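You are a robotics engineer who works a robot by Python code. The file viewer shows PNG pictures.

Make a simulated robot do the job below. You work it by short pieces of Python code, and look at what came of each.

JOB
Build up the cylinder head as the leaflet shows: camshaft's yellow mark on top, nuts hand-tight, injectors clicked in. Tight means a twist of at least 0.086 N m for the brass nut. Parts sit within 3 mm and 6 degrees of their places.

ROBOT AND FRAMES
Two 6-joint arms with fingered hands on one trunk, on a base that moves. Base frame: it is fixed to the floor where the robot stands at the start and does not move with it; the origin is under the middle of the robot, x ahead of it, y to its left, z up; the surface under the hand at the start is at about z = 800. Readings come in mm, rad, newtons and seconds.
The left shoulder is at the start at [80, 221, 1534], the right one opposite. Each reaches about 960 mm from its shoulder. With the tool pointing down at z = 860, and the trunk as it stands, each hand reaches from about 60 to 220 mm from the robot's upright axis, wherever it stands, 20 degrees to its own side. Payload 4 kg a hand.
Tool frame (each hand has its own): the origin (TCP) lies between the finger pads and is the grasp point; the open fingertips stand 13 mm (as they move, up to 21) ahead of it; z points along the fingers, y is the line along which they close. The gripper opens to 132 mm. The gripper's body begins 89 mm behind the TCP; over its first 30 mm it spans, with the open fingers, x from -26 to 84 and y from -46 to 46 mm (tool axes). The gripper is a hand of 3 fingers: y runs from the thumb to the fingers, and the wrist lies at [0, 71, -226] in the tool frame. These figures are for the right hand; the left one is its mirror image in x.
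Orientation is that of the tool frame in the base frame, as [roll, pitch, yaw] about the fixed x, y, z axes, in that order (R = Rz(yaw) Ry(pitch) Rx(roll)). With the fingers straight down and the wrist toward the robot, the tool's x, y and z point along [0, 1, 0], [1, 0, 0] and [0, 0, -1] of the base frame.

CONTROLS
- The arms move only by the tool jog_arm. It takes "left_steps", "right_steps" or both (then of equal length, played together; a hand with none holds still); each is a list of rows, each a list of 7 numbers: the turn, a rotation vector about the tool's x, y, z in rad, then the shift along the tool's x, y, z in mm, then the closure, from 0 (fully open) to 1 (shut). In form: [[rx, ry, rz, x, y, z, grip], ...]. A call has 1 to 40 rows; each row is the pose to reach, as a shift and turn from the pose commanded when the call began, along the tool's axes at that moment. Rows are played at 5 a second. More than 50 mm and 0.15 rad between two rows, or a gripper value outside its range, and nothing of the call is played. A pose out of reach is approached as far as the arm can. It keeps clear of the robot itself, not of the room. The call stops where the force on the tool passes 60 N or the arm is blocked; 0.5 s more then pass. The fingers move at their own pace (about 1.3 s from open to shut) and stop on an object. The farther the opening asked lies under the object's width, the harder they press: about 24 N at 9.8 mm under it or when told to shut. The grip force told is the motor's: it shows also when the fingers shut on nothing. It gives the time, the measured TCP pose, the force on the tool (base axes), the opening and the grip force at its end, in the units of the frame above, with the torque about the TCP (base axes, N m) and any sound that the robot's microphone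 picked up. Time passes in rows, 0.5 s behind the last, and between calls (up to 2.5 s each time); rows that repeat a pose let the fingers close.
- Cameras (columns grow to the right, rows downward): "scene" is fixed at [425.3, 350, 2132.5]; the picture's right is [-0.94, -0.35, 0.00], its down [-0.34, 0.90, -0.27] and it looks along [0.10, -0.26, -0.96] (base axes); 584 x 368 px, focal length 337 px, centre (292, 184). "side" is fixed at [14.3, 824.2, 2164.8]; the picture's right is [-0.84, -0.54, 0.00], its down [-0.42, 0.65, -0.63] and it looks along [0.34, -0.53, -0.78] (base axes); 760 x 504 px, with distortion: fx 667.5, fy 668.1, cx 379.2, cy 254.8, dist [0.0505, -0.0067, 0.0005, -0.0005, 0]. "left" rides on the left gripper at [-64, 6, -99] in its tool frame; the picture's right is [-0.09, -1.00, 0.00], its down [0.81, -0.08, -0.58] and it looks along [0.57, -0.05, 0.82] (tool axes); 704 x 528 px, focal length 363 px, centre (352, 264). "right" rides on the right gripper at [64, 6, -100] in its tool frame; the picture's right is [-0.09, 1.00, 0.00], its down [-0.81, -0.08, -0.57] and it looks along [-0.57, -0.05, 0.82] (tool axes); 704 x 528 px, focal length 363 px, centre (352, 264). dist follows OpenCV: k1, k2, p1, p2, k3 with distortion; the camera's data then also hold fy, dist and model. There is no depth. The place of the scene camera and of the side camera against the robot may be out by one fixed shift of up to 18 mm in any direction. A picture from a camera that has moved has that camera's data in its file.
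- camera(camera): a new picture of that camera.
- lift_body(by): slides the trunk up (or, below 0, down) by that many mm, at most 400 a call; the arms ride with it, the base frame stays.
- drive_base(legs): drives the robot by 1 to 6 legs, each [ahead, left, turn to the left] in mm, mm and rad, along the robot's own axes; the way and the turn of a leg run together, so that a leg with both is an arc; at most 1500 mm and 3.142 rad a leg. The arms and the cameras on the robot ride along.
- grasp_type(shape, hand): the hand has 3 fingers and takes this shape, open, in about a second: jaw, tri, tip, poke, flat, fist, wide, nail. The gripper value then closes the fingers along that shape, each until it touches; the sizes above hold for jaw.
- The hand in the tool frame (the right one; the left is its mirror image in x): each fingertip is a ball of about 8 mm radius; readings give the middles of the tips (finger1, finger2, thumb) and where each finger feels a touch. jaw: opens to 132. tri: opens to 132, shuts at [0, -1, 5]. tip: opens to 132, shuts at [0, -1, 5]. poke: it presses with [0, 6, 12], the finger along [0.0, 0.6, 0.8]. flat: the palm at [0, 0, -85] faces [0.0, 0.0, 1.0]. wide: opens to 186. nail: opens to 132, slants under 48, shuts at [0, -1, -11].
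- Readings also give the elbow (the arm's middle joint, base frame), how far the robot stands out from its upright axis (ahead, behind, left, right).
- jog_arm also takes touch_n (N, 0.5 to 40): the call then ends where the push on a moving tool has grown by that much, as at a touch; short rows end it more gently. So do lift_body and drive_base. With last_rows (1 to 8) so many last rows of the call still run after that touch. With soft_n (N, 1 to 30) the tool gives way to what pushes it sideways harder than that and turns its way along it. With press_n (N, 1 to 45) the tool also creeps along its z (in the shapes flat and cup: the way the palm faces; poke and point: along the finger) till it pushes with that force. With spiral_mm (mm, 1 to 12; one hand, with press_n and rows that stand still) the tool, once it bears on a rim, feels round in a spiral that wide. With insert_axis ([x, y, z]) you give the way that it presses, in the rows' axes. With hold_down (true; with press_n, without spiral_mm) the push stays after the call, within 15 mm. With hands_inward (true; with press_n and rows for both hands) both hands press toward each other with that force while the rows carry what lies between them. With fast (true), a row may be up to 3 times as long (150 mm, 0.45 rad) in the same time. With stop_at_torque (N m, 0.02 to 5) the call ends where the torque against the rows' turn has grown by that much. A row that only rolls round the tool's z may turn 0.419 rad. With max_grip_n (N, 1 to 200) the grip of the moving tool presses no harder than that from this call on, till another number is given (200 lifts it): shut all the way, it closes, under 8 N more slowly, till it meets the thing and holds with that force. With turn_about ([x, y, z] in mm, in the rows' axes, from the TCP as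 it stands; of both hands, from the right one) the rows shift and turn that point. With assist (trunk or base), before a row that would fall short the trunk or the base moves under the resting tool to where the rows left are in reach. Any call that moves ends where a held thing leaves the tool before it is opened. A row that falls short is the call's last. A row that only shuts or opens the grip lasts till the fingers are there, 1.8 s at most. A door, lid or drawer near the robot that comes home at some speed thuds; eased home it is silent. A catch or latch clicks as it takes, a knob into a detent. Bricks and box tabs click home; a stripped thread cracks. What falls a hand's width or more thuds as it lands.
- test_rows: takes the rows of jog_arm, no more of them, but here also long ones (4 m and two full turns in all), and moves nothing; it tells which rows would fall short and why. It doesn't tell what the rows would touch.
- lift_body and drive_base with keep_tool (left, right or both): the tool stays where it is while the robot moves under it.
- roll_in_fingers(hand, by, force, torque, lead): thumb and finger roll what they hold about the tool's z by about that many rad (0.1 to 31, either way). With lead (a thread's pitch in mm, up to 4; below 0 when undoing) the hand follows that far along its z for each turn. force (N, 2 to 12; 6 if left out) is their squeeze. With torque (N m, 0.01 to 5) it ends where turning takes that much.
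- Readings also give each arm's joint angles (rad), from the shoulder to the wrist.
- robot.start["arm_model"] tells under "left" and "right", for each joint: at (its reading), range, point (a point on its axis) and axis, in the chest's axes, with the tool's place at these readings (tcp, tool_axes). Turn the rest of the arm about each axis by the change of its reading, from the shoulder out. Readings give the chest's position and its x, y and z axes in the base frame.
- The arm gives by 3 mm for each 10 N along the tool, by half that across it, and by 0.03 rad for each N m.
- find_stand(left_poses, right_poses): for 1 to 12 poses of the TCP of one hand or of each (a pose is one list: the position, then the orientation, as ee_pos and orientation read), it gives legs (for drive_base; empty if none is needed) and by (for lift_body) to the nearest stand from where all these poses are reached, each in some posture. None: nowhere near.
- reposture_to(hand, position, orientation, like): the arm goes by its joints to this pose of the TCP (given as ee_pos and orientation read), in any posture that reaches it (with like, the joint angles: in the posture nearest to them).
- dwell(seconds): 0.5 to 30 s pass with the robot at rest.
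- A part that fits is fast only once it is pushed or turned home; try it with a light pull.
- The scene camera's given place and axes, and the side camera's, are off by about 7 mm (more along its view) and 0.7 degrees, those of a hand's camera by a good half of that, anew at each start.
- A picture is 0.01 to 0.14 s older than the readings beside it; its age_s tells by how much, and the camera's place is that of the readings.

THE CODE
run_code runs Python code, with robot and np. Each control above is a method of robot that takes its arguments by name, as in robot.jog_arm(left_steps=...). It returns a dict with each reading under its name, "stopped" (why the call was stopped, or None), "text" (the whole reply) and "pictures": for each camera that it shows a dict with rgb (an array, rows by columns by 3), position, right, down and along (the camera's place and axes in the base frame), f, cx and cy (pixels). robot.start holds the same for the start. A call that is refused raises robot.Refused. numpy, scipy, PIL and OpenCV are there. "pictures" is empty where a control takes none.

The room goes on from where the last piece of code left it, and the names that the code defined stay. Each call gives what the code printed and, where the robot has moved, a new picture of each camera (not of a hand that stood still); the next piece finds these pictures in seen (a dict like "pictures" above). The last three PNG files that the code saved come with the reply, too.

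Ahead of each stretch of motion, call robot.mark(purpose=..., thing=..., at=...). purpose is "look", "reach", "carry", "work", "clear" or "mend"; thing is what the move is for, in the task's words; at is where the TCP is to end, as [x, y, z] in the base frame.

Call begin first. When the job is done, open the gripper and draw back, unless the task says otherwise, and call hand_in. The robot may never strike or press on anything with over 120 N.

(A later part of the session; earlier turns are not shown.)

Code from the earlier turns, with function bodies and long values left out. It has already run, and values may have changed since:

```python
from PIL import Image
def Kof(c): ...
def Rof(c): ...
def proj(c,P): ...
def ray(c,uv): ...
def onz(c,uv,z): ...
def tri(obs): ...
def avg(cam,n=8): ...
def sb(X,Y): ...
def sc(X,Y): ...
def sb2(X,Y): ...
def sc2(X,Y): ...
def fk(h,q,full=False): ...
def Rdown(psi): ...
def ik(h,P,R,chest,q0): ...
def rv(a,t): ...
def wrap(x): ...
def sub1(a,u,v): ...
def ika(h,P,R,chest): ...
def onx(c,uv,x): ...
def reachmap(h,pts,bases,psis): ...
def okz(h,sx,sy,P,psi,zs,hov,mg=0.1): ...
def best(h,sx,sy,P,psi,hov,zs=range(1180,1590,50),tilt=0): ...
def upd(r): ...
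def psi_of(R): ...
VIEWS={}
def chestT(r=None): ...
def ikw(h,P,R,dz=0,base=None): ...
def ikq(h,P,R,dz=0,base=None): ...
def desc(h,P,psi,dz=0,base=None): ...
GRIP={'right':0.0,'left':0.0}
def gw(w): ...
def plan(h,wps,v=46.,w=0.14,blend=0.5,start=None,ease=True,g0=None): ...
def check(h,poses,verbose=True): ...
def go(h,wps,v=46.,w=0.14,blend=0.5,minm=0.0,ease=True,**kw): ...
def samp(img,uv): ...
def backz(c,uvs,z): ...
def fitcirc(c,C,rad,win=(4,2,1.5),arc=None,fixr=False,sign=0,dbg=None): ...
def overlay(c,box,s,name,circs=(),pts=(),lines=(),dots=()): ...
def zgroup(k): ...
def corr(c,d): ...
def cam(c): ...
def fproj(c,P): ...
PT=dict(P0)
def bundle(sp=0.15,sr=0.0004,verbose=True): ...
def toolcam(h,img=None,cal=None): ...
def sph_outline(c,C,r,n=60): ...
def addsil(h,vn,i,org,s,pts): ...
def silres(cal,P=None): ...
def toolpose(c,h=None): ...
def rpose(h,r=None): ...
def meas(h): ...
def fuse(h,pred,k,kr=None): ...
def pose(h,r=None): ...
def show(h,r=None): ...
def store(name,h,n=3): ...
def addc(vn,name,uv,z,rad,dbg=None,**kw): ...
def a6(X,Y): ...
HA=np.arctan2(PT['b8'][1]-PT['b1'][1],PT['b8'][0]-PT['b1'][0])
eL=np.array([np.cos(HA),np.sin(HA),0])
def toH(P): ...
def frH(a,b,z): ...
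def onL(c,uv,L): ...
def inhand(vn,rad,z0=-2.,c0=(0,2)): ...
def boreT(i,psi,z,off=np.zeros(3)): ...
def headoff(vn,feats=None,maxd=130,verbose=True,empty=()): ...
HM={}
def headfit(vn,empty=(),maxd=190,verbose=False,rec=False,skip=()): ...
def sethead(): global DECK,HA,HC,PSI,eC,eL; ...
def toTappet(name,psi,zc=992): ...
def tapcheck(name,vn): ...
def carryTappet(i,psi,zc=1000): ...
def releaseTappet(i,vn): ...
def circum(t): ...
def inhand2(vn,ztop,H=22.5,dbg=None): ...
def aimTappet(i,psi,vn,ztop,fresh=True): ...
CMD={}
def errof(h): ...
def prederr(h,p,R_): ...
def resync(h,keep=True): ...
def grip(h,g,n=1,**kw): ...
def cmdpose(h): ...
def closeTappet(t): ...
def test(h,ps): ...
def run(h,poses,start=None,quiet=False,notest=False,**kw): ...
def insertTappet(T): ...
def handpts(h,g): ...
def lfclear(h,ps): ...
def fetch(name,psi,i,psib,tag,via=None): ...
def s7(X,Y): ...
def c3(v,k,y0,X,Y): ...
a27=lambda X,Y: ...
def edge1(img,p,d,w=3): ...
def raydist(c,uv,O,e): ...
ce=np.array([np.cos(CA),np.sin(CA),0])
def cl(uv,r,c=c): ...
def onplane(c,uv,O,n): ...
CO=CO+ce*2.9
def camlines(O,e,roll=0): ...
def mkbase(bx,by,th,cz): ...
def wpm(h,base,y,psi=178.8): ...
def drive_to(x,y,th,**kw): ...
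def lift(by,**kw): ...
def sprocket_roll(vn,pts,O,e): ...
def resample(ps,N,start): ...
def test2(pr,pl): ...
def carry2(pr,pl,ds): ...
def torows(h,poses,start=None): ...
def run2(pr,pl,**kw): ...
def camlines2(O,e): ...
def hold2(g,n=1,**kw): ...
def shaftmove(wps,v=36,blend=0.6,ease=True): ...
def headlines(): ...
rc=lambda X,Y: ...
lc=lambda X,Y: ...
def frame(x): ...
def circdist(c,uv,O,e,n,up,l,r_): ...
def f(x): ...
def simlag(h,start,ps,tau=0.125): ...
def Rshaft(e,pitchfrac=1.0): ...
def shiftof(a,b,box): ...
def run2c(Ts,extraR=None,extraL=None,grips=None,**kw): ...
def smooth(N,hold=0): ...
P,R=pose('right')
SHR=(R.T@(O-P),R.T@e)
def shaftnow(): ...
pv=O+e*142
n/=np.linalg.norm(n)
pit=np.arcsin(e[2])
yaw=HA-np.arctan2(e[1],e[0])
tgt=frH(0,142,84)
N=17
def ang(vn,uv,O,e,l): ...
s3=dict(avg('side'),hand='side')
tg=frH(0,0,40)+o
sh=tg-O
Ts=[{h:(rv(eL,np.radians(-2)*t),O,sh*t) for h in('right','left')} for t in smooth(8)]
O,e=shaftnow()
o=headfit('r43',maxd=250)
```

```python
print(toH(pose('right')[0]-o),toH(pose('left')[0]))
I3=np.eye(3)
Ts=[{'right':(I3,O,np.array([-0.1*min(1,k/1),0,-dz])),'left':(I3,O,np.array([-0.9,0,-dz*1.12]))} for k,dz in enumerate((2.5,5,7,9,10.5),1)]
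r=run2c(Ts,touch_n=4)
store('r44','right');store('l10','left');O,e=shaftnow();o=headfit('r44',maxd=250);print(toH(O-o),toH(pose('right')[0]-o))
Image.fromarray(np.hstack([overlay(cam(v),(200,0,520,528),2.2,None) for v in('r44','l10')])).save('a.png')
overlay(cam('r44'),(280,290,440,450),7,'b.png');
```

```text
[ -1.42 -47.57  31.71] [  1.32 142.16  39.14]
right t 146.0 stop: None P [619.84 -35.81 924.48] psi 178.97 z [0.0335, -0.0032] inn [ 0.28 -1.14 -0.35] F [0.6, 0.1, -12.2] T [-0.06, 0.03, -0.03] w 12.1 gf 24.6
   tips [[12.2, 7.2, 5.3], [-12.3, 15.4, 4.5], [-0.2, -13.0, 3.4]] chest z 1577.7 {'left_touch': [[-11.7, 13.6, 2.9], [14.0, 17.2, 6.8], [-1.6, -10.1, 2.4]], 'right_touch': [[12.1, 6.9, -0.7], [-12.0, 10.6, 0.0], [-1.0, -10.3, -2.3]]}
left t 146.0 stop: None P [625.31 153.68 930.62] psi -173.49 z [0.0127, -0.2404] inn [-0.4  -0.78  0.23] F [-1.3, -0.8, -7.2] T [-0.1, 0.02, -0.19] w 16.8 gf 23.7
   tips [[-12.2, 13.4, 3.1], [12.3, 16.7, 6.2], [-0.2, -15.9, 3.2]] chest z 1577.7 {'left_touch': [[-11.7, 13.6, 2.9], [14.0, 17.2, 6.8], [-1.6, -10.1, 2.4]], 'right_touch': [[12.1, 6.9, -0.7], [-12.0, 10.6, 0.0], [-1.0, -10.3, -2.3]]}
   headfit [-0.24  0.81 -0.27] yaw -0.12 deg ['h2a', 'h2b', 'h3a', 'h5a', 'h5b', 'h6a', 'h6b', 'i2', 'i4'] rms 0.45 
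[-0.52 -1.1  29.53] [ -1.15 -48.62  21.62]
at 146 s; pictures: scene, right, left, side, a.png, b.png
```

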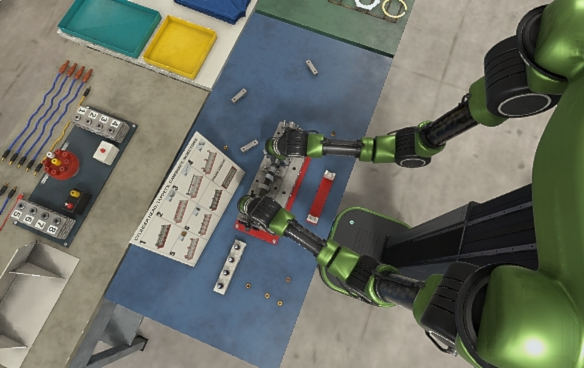

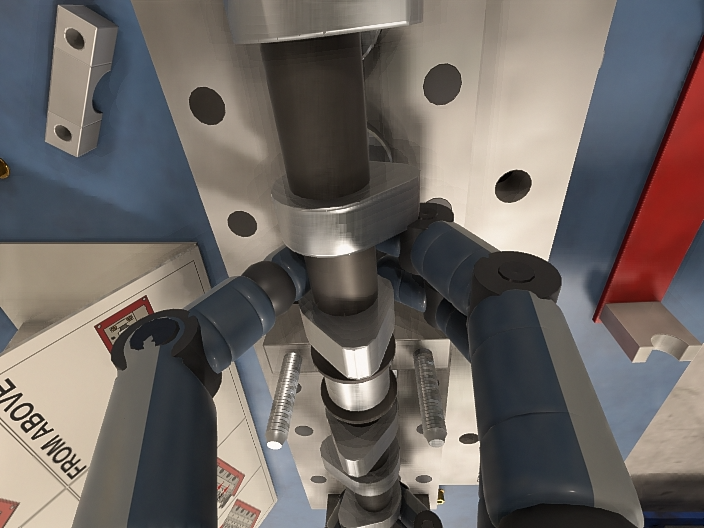

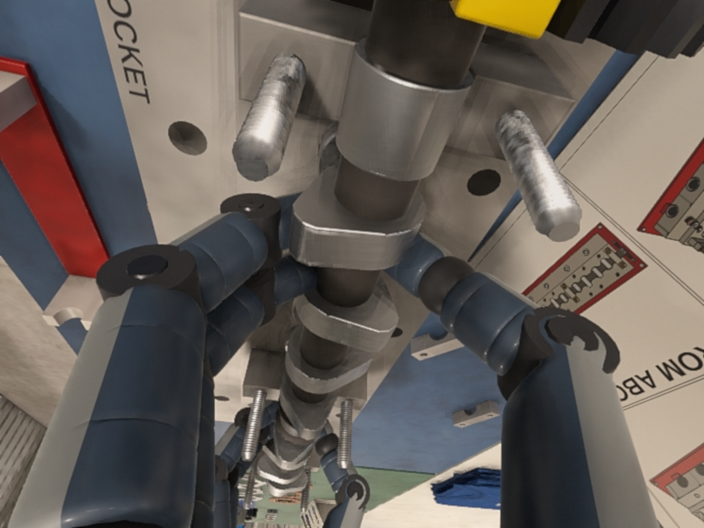

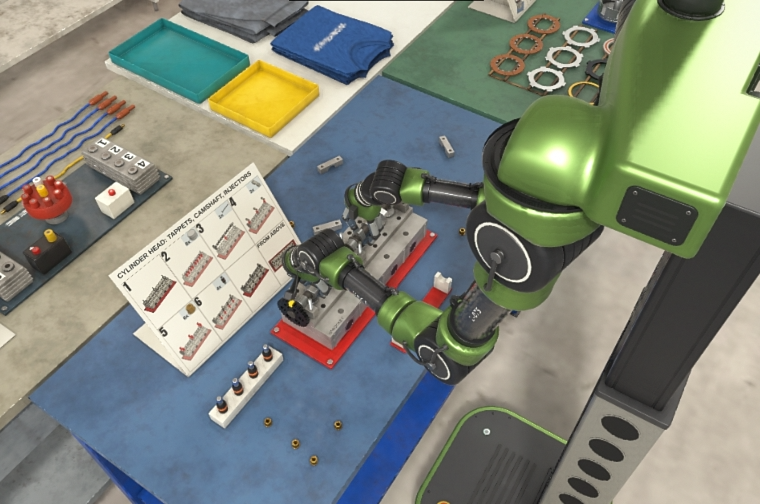

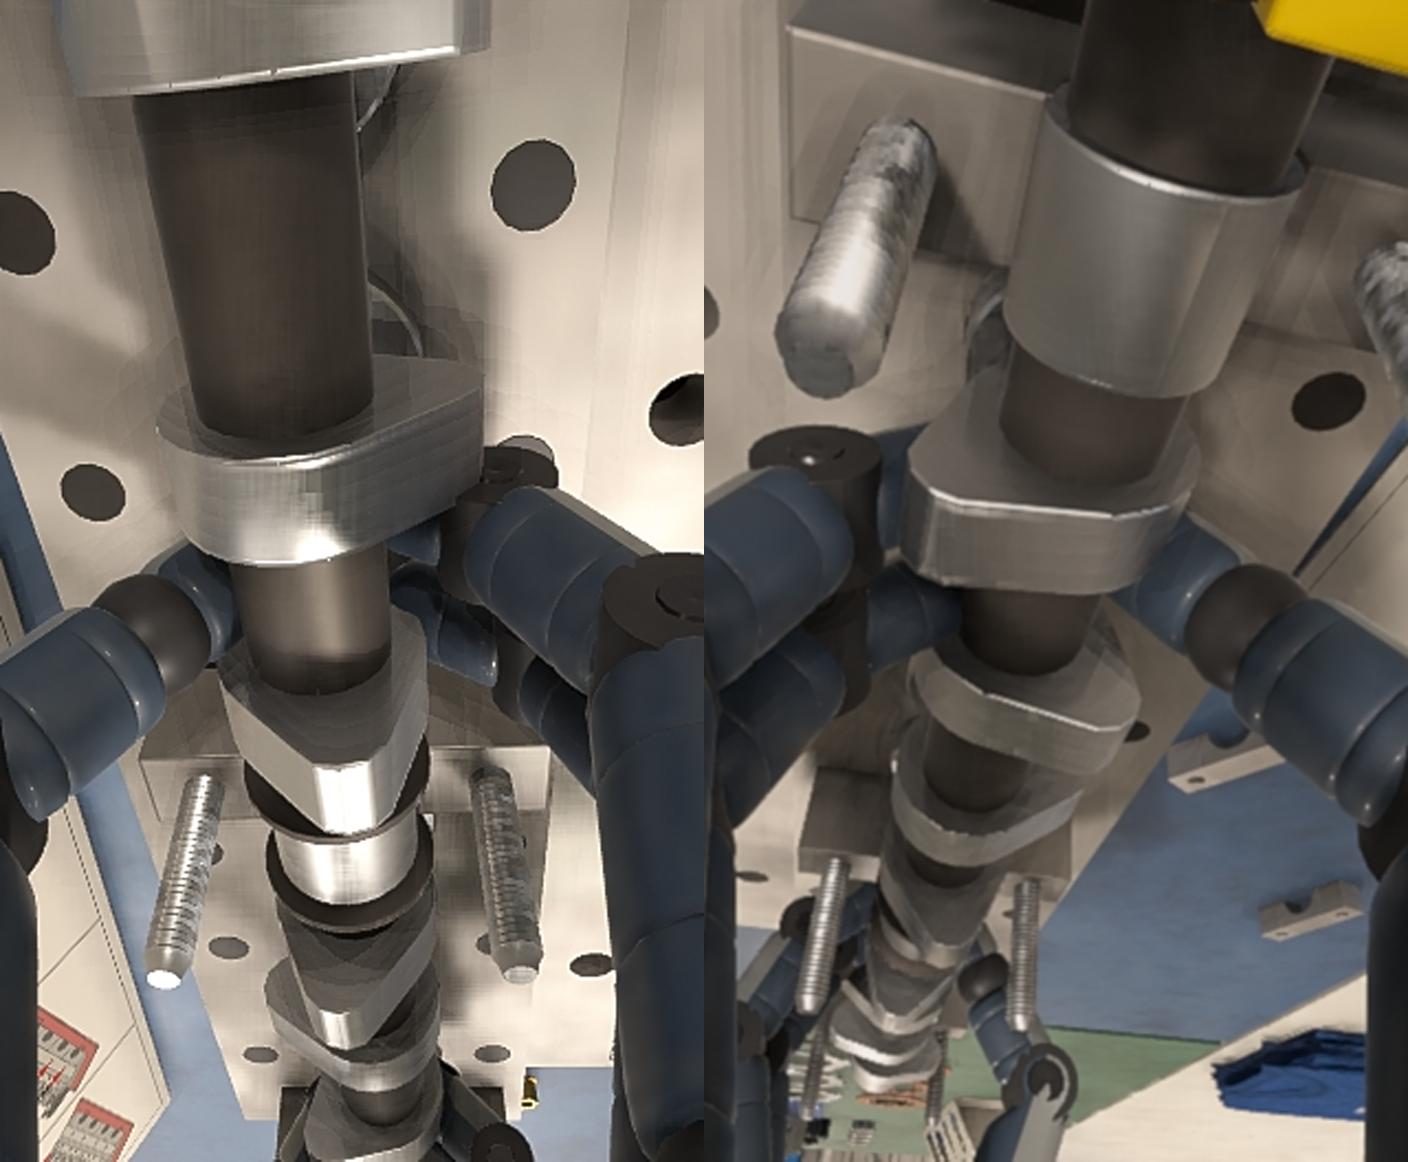

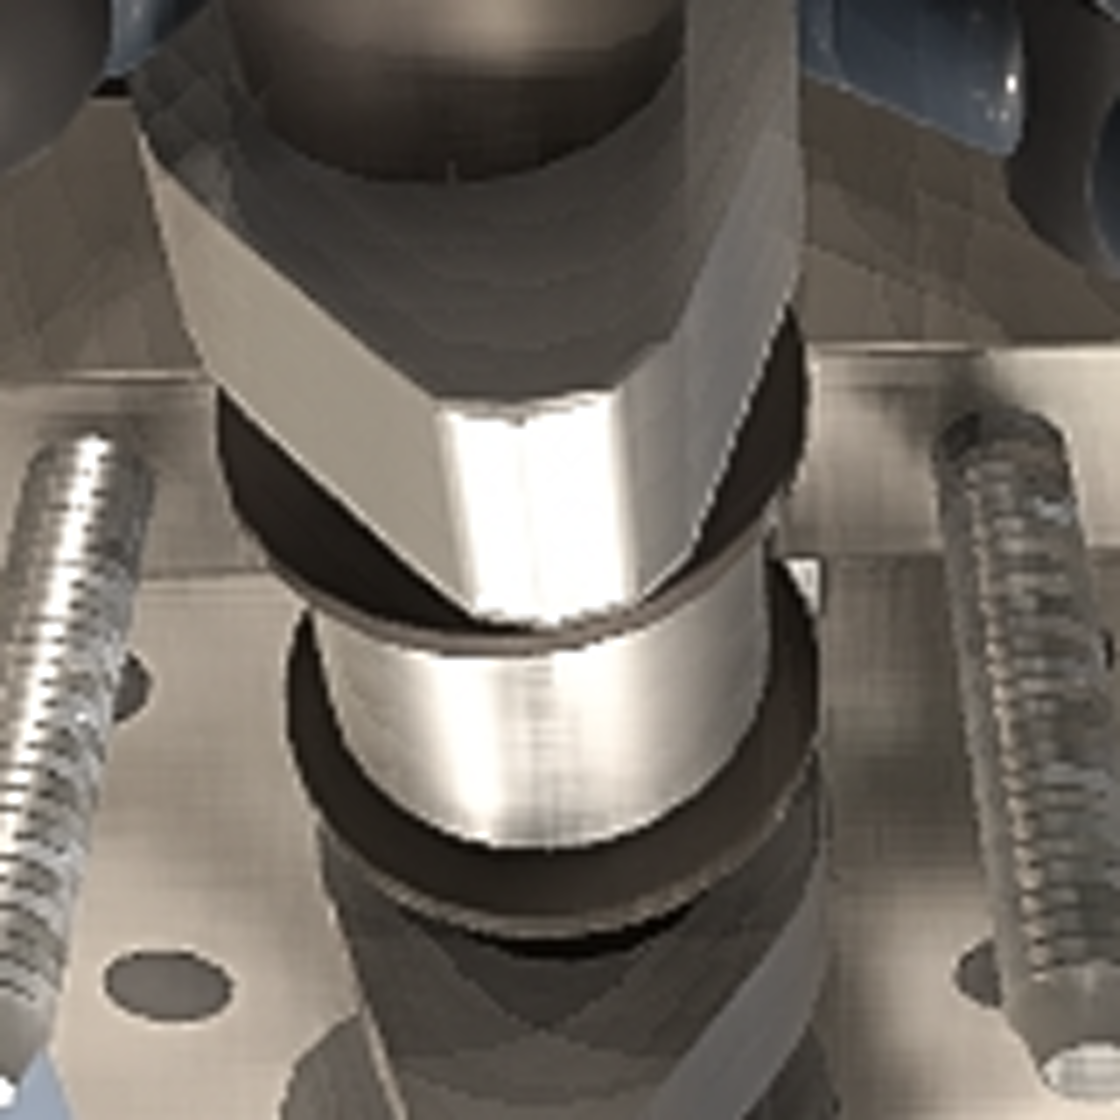

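```python
Ts=[{'right':(I3,O,np.array([0,0.3,-dz*0.6])),'left':(I3,O,np.array([0,0.3,-dz]))} for dz in (1.5,3,4.3,5.3)]
r=run2c(Ts,touch_n=6)
store('r45','right');store('l11','left');O,e=shaftnow();o=headfit('r45',maxd=250);print(toH(O-o),toH(pose('right')[0]-o))
overlay(cam('r45'),(280,290,440,450),7,'b.png',lines=camlines2(frH(0,0,24.3)+o,eL)[:4]);
```

```text
right t 147.6 stop: stopped in row 4 (left hand): the force on the tool changed by as much as was asked; the commanded pose now lies on the row's line, as far along as the tool got P [619.8  -35.52 923.42] psi 178.97 z [0.0333, -0.0041] inn [-0.26  0.44  0.49] F [0.7, 1.2, -10.8] T [-0.08, 0.06, -0.12] w 12.3 gf 24.3
   tips [[11.5, 7.4, 4.4], [-12.0, 14.7, 3.6], [-0.2, -13.0, 3.4]] chest z 1577.6 {'left_touch': [[-12.3, 13.2, 2.8], [13.4, 16.5, 6.8], [-1.0, -10.4, 2.7]], 'right_touch': [[12.3, 6.2, 0.2], [-11.5, 11.0, -0.1], [-1.5, -10.0, -3.0]], 'stopped in row 4 (left hand)': "the force on the tool changed by as much as was asked; the commanded pose now lies on the row's line, as far along as the tool got"}
left t 147.6 stop: stopped in row 4 (left hand): the force on the tool changed by as much as was asked; the commanded pose now lies on the row's line, as far along as the tool got P [625.58 154.53 929.47] psi -173.58 z [0.0112, -0.2419] inn [-0.15  0.61 -0.79] F [-1.1, -0.5, -8.3] T [-0.03, 0.0, -0.16] w 16.8 gf 24.6
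   tips [[-12.2, 13.4, 3.1], [12.3, 16.7, 6.2], [-0.2, -15.9, 3.2]] chest z 1577.6 {'left_touch': [[-12.3, 13.2, 2.8], [13.4, 16.5, 6.8], [-1.0, -10.4, 2.7]], 'right_touch': [[12.3, 6.2, 0.2], [-11.5, 11.0, -0.1], [-1.5, -10.0, -3.0]], 'stopped in row 4 (left hand)': "the force on the tool changed by as much as was asked; the commanded pose now lies on the row's line, as far along as the tool got"}
   headfit [ 0.02 -0.09  0.07] yaw -0.07 deg ['h2a', 'h2b', 'h3a', 'h3b', 'h4a', 'h5a', 'h6a', 'h6b', 'i2', 'i4'] rms 0.61 
[-0.84  0.09 28.08] [ -1.47 -47.44  20.22]
at 148 s; pictures: scene, side, b.png
```

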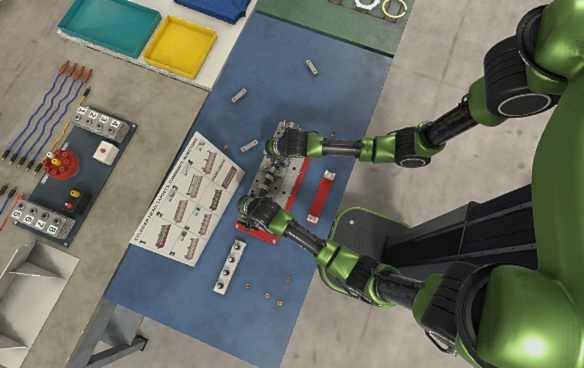

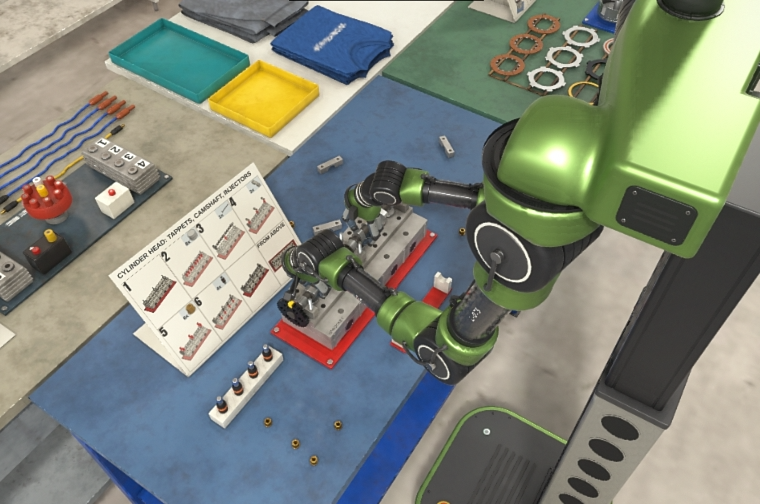

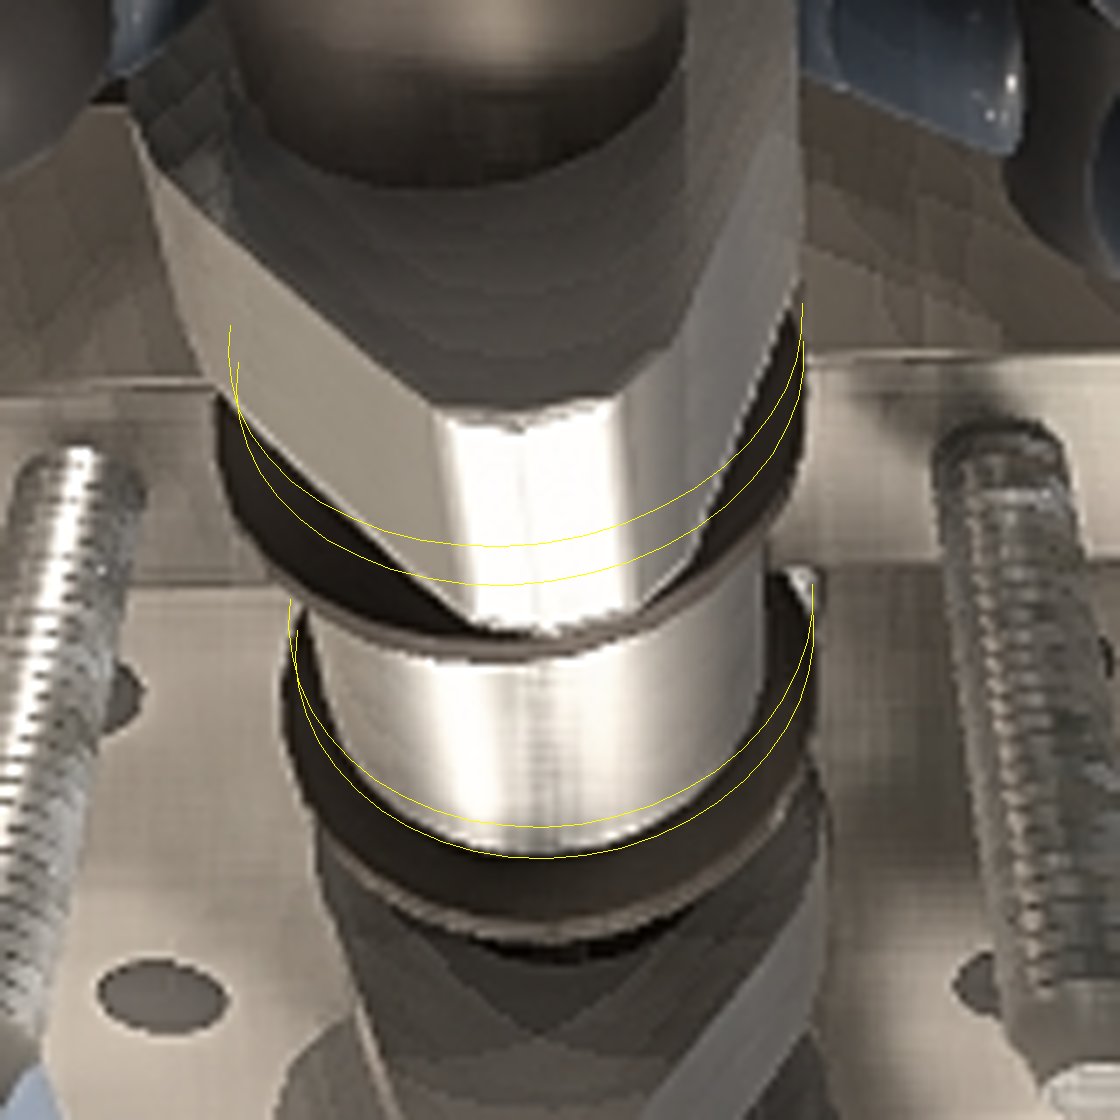

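```python
def rel_rows(h,ds,gs):
    Pc,Rc=CMD[h];return [[0,0,0,*map(float,Rc.T@np.array(d,float)),float(g)] for d,g in zip(ds,gs)]
rr=rel_rows('right',[[0,0,z] for z in(0,0.3,0.6,0.9,1.2,1.5)],[gw(w) for w in(14,17.5,21,24.5,29,40)])
rl=rel_rows('left',[[0,0,-z] for z in(0.6,1.2,1.8,2.3,2.6,2.6)],[1.0]*6)
r=upd(robot.jog_arm(right_steps=rr,left_steps=rl));GRIP['right']=rr[-1][6]
for h in('right','left'): resync(h);show(h)
store('r46','right');store('l12','left');o=headfit('r46',maxd=250)
overlay(cam('r46'),(280,290,440,450),7,'b.png',lines=camlines2(frH(0,0,24.3)+o,eL)[:4])
Image.fromarray(np.hstack([overlay(cam(v),(200,0,520,528),2.2,None,lines=camlines2(frH(0,0,24.3)+oo,eL)) for v,oo in(('r46',o),('l12',0))])).save('a.png')
```

```text
right t 149.7 stop: None P [619.68 -35.19 924.38] psi 179.03 z [0.0335, -0.0038] inn [-0.89  0.52  0.44] F [-0.2, -1.0, 0.0] T [-0.04, 0.02, 0.01] w 39.5 gf 0.1
   tips [[12.0, 29.6, 4.2], [-11.8, 28.2, 5.8], [0.2, -29.0, 4.1]] chest z 1578.5 {'left_touch': [[-11.8, 12.9, 2.4], [14.0, 16.8, 7.0], [-0.8, -10.4, 1.2]]}
left t 149.7 stop: None P [625.84 154.16 927.43] psi -173.58 z [0.0123, -0.2405] inn [ 0.39 -0.19  1.25] F [0.2, -1.0, -9.3] T [0.07, 0.03, -0.22] w 16.8 gf 24.2
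   tips [[-12.2, 13.4, 3.1], [11.3, 16.1, 5.6], [-0.2, -15.9, 3.2]] chest z 1578.5 {'left_touch': [[-11.8, 12.9, 2.4], [14.0, 16.8, 7.0], [-0.8, -10.4, 1.2]]}
   headfit [ 0.37 -0.02 -0.45] yaw -0.14 deg ['h2a', 'h2b', 'h3a', 'h4a', 'h4b', 'h5a', 'h5b', 'h6a', 'h6b', 'i2', 'i3', 'i4'] rms 0.58
at 150 s; pictures: scene, right, side, b.png, a.png
```

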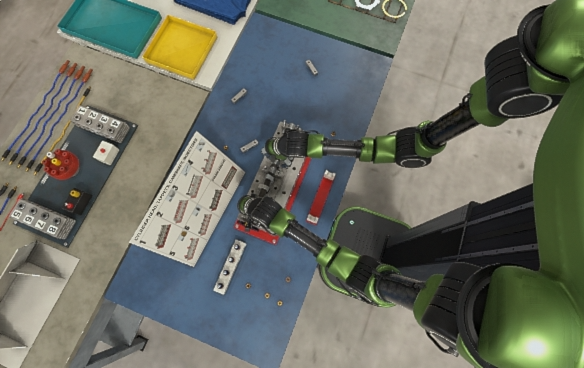

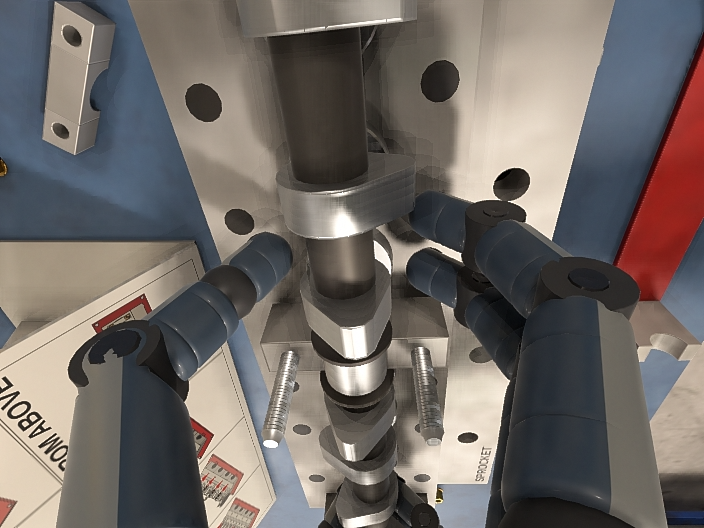

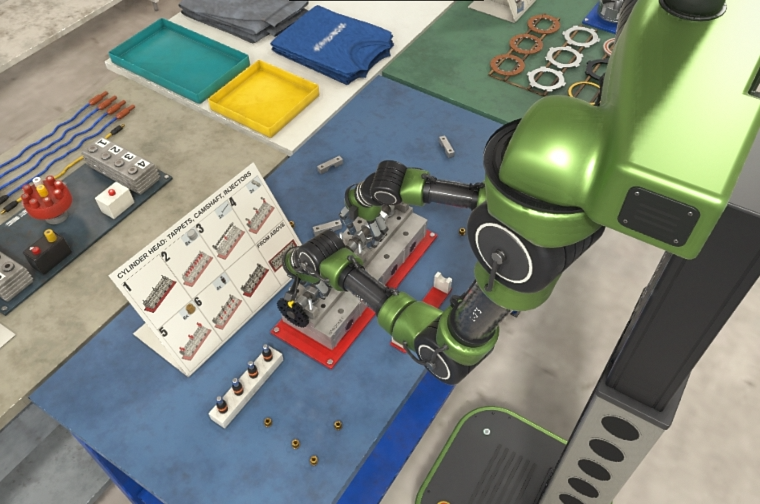

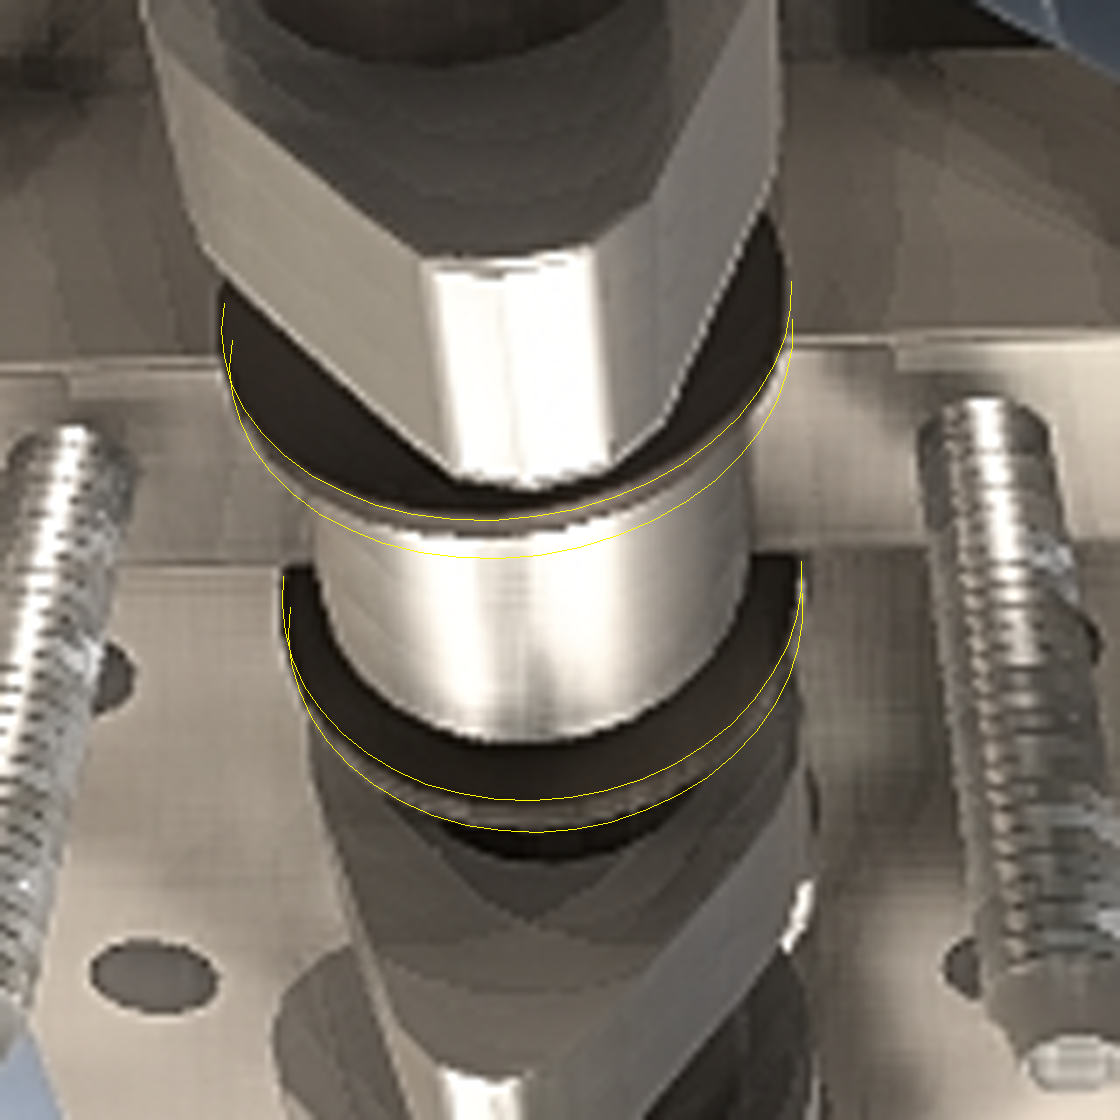

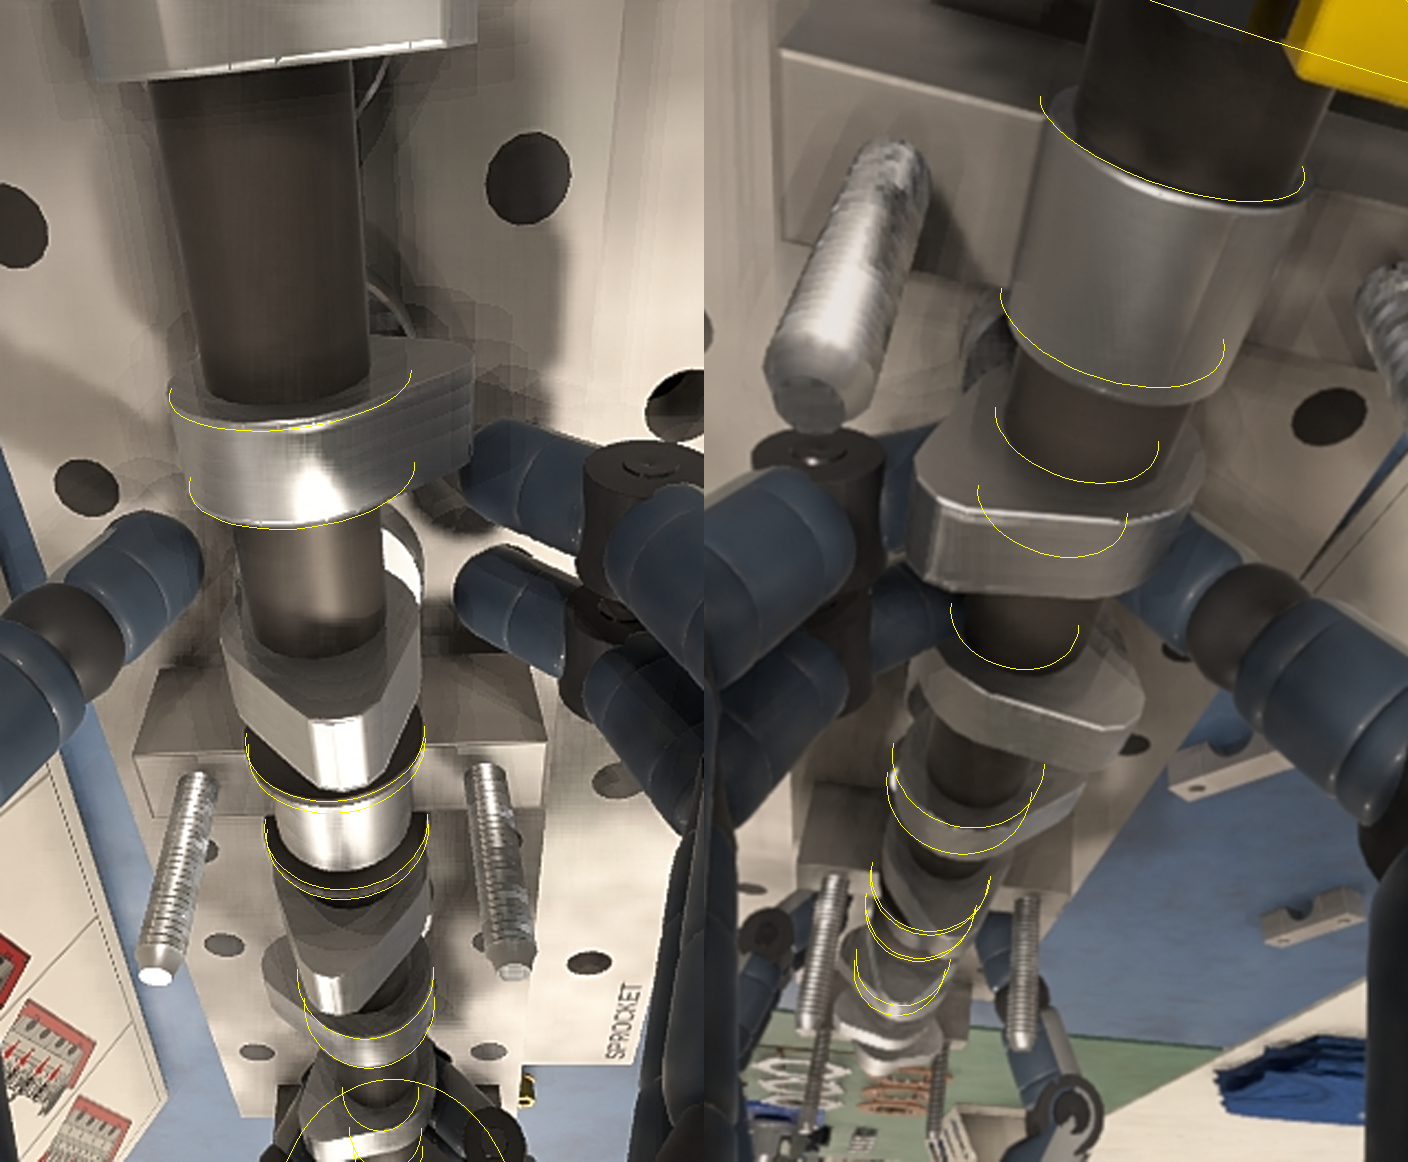

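```python
O0=frH(0,0,24.3)+o
print('lobe4',ang('r46',(280+508/7,290+262/7),O0+[0.2,0,0],eL,-38.7),'ref -6.5; lobe5',ang('r46',(280+483/7,290+1075/7),O0+[0.2,0,0],eL,25.3),'ref 7')
s3=dict(avg('side'),hand='side');VIEWS['side3']=s3
overlay(cam('side3'),(265,280,325,340),14,'b.png',pts=[frH(0,224,24.3+41),frH(0,230,24.3)]);
```

```text
lobe4 (np.float64(-8.6), np.float64(23.3)) ref -6.5; lobe5 (np.float64(9.0), np.float64(23.9)) ref 7
at 150 s; pictures: b.png
```

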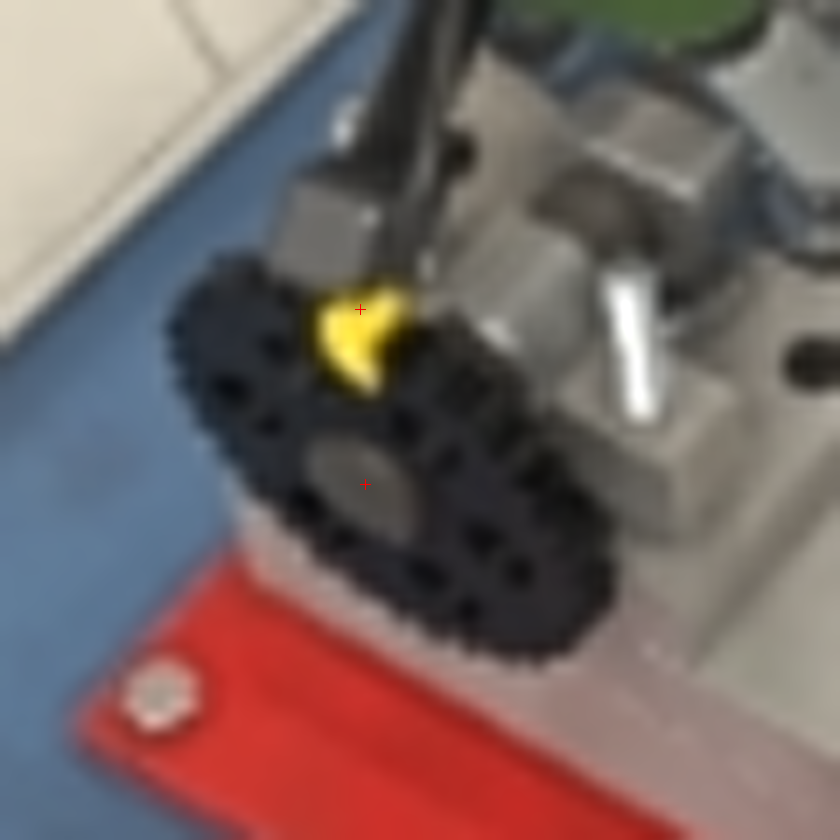

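```python
robot.mark(purpose='clear',thing='camshaft',at=(pose('left')[0]+[0,0,100]).tolist())
rr=rel_rows('right',[[0,0,0]]*3,[GRIP['right'],gw(50),gw(60)])
rl=rel_rows('left',[[0,0,-1.2],[0,0,-2.2],[0,0,-2.2]],[1.0,1.0,gw(52)])
r=upd(robot.jog_arm(right_steps=rr,left_steps=rl));GRIP['right']=rr[-1][6];GRIP['left']=rl[-1][6]
for h in('right','left'): resync(h);show(h)
store('r47','right');store('l13','left');o=headfit('r47',maxd=250);O0=frH(0,0,24.3)+o
overlay(cam('r47'),(280,290,440,470),6,'b.png',lines=camlines2(O0,eL)[:4])
def capc(n): a,b=PT[n+'a'],PT[n+'b'];d=a-b;return (a+b)/2,np.degrees(np.arctan2(d[1],d[0])),np.linalg.norm(d)
for n in('cap1','cap2','cap3'): print(n,capc(n))
def mrg(h,P,psi,base):
    s=ikq(h,P,Rdown(psi),0,base);return 'X' if s is None else '%.2fj%d'%s[1:3]
for nm,b in (('now',(52.6,79.7,0.014)),('A',(40,40,0.5)),('B',(30,0,0.96))):
  for cz in (1200,1260,1320,1380,1440,1500):
    B=mkbase(*b,cz);C=capc('cap3')[0]
    print(nm,cz,'cap3',[mrg('right',[C[0],C[1],z],52.8,B) for z in(815,860)],'p3',[mrg('right',frH(0,192,z),178.8,B) for z in(38,90)])
for b in ((35,-215,0.96),(35,-255,0.96),(45,-290,1.15)):
  print('shoulder',mkbase(*b,1400)[0]+mkbase(*b,1400)[1]@[76.7,-220.8,0])
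  for cz in (1200,1260,1320,1380,1440):
    B=mkbase(*b,cz)
    print(b,cz,*[(n,[mrg('right',[*capc(n)[0][:2],z],p,B) for z in(815,870)]) for n,p in(('cap1',140.7),('cap2',67.4))],*[(l,[mrg('right',frH(0,l,z),178.8,B) for z in(38,90)]) for l in(-192,0)])
```

```text
right t 152.8 stop: None P [619.46 -34.86 924.75] psi 179.07 z [0.0336, -0.0034] inn [-0.05  0.28  0.11] F [0.1, 0.1, -0.3] T [0.01, 0.02, 0.02] w 59.4 gf 0.1
   tips [[11.9, 38.5, 5.1], [-12.1, 36.6, 5.2], [0.3, -38.7, 3.8]] chest z 1579.3 {}
left t 152.8 stop: None P [624.76 153.96 924.76] psi -173.56 z [0.0127, -0.2399] inn [-0.79 -0.78 -0.91] F [0.3, -0.3, 0.4] T [-0.01, -0.01, 0.04] w 52.2 gf 0.0
   tips [[-12.2, 33.8, 4.6], [12.5, 33.2, 5.0], [0.1, -35.5, 3.4]] chest z 1579.3 {}
   headfit [ 0.05  0.06 -0.16] yaw -0.11 deg ['h2a', 'h2b', 'h3a', 'h3b', 'h4a', 'h5a', 'h5b', 'h6a', 'i2', 'i3', 'i4'] rms 0.65 
cap1 (array([ 653.9 , -537.12,  820.31]), np.float64(-39.28734887706006), np.float64(54.052692772568925))
cap2 (array([ 902.95, -290.12,  820.31]), np.float64(67.36391213384584), np.float64(54.30301243009704))
cap3 (array([770.67, -87.84, 820.31]), np.float64(52.86413315866784), np.float64(54.01213851803239))
now 1200 cap3 ['X', 'X'] p3 ['0.22j5', '0.13j5']
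now 1260 cap3 ['0.07j5', 'X'] p3 ['0.33j5', '0.23j5']
now 1320 cap3 ['X', 'X'] p3 ['0.45j6', '0.35j5']
now 1380 cap3 ['X', 'X'] p3 ['0.52j6', '0.46j6']
now 1440 cap3 ['X', 'X'] p3 ['0.59j6', '0.52j6']
now 1500 cap3 ['X', 'X'] p3 ['0.67j6', '0.60j6']
A 1200 cap3 ['X', 'X'] p3 ['0.06j5', 'X']
A 1260 cap3 ['X', 'X'] p3 ['0.19j5', '0.08j5']
A 1320 cap3 ['X', 'X'] p3 ['0.32j5', '0.21j5']
A 1380 cap3 ['0.05j5', 'X'] p3 ['0.46j5', '0.34j5']
A 1440 cap3 ['X', '0.10j5'] p3 ['0.60j6', '0.48j5']
A 1500 cap3 ['X', 'X'] p3 ['0.68j6', '0.61j6']
B 1200 cap3 ['X', 'X'] p3 ['X', 'X']
B 1260 cap3 ['X', 'X'] p3 ['0.11j5', 'X']
B 1320 cap3 ['X', 'X'] p3 ['0.26j5', '0.13j5']
B 1380 cap3 ['X', 'X'] p3 ['0.42j5', '0.29j5']
B 1440 cap3 ['0.16j5', '0.03j5'] p3 ['0.55j6', '0.44j5']
B 1500 cap3 ['X', '0.22j5'] p3 ['0.63j6', '0.56j6']
shoulder [ 262.45 -275.11 1400.  ]
(35, -215, 0.96) 1200 ('cap1', ['X', 'X']) ('cap2', ['X', 'X']) (-192, ['X', 'X']) (0, ['X', 'X'])
(35, -215, 0.96) 1260 ('cap1', ['X', 'X']) ('cap2', ['0.13j5', 'X']) (-192, ['0.05j6', 'X']) (0, ['0.11j5', 'X'])
(35, -215, 0.96) 1320 ('cap1', ['X', 'X']) ('cap2', ['X', '0.14j5']) (-192, ['0.10j6', '0.06j6']) (0, ['0.25j5', '0.13j5'])
(35, -215, 0.96) 1380 ('cap1', ['X', 'X']) ('cap2', ['X', 'X']) (-192, ['0.14j6', '0.11j6']) (0, ['0.41j5', '0.27j5'])
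(35, -215, 0.96) 1440 ('cap1', ['0.00j6', 'X']) ('cap2', ['X', 'X']) (-192, ['0.19j6', '0.15j6']) (0, ['0.56j5', '0.43j5'])
shoulder [ 262.45 -315.11 1400.  ]
(35, -255, 0.96) 1200 ('cap1', ['0.01j6', 'X']) ('cap2', ['X', 'X']) (-192, ['X', 'X']) (0, ['X', 'X'])
(35, -255, 0.96) 1260 ('cap1', ['0.03j6', '0.01j6']) ('cap2', ['0.11j5', 'X']) (-192, ['0.09j5', 'X']) (0, ['0.12j5', '0.01j5'])
(35, -255, 0.96) 1320 ('cap1', ['0.05j6', '0.03j6']) ('cap2', ['X', '0.13j5']) (-192, ['0.18j6', '0.11j5']) (0, ['0.26j5', '0.14j5'])
(35, -255, 0.96) 1380 ('cap1', ['0.08j6', '0.06j6']) ('cap2', ['X', 'X']) (-192, ['0.24j6', '0.19j6']) (0, ['0.40j5', '0.28j5'])
(35, -255, 0.96) 1440 ('cap1', ['0.11j6', '0.08j6']) ('cap2', ['X', 'X']) (-192, ['0.30j6', '0.25j6']) (0, ['0.55j5', '0.42j5'])
shoulder [ 279.71 -306.08 1400.  ]
(45, -290, 1.15) 1200 ('cap1', ['X', 'X']) ('cap2', ['X', 'X']) (-192, ['X', 'X']) (0, ['X', 'X'])
(45, -290, 1.15) 1260 ('cap1', ['X', 'X']) ('cap2', ['0.04j5', 'X']) (-192, ['0.07j5', 'X']) (0, ['0.09j5', 'X'])
(45, -290, 1.15) 1320 ('cap1', ['0.01j6', 'X']) ('cap2', ['0.22j5', '0.05j5']) (-192, ['0.17j3', '0.10j5']) (0, ['0.23j5', '0.11j5'])
(45, -290, 1.15) 1380 ('cap1', ['0.03j6', '0.01j6']) ('cap2', ['X', '0.24j5']) (-192, ['0.24j6', '0.18j3']) (0, ['0.38j5', '0.25j5'])
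(45, -290, 1.15) 1440 ('cap1', ['0.06j6', '0.03j6']) ('cap2', ['X', 'X']) (-192, ['0.29j6', '0.25j6']) (0, ['0.53j5', '0.40j5'])
at 153 s; pictures: scene, right, left, side, b.png
```

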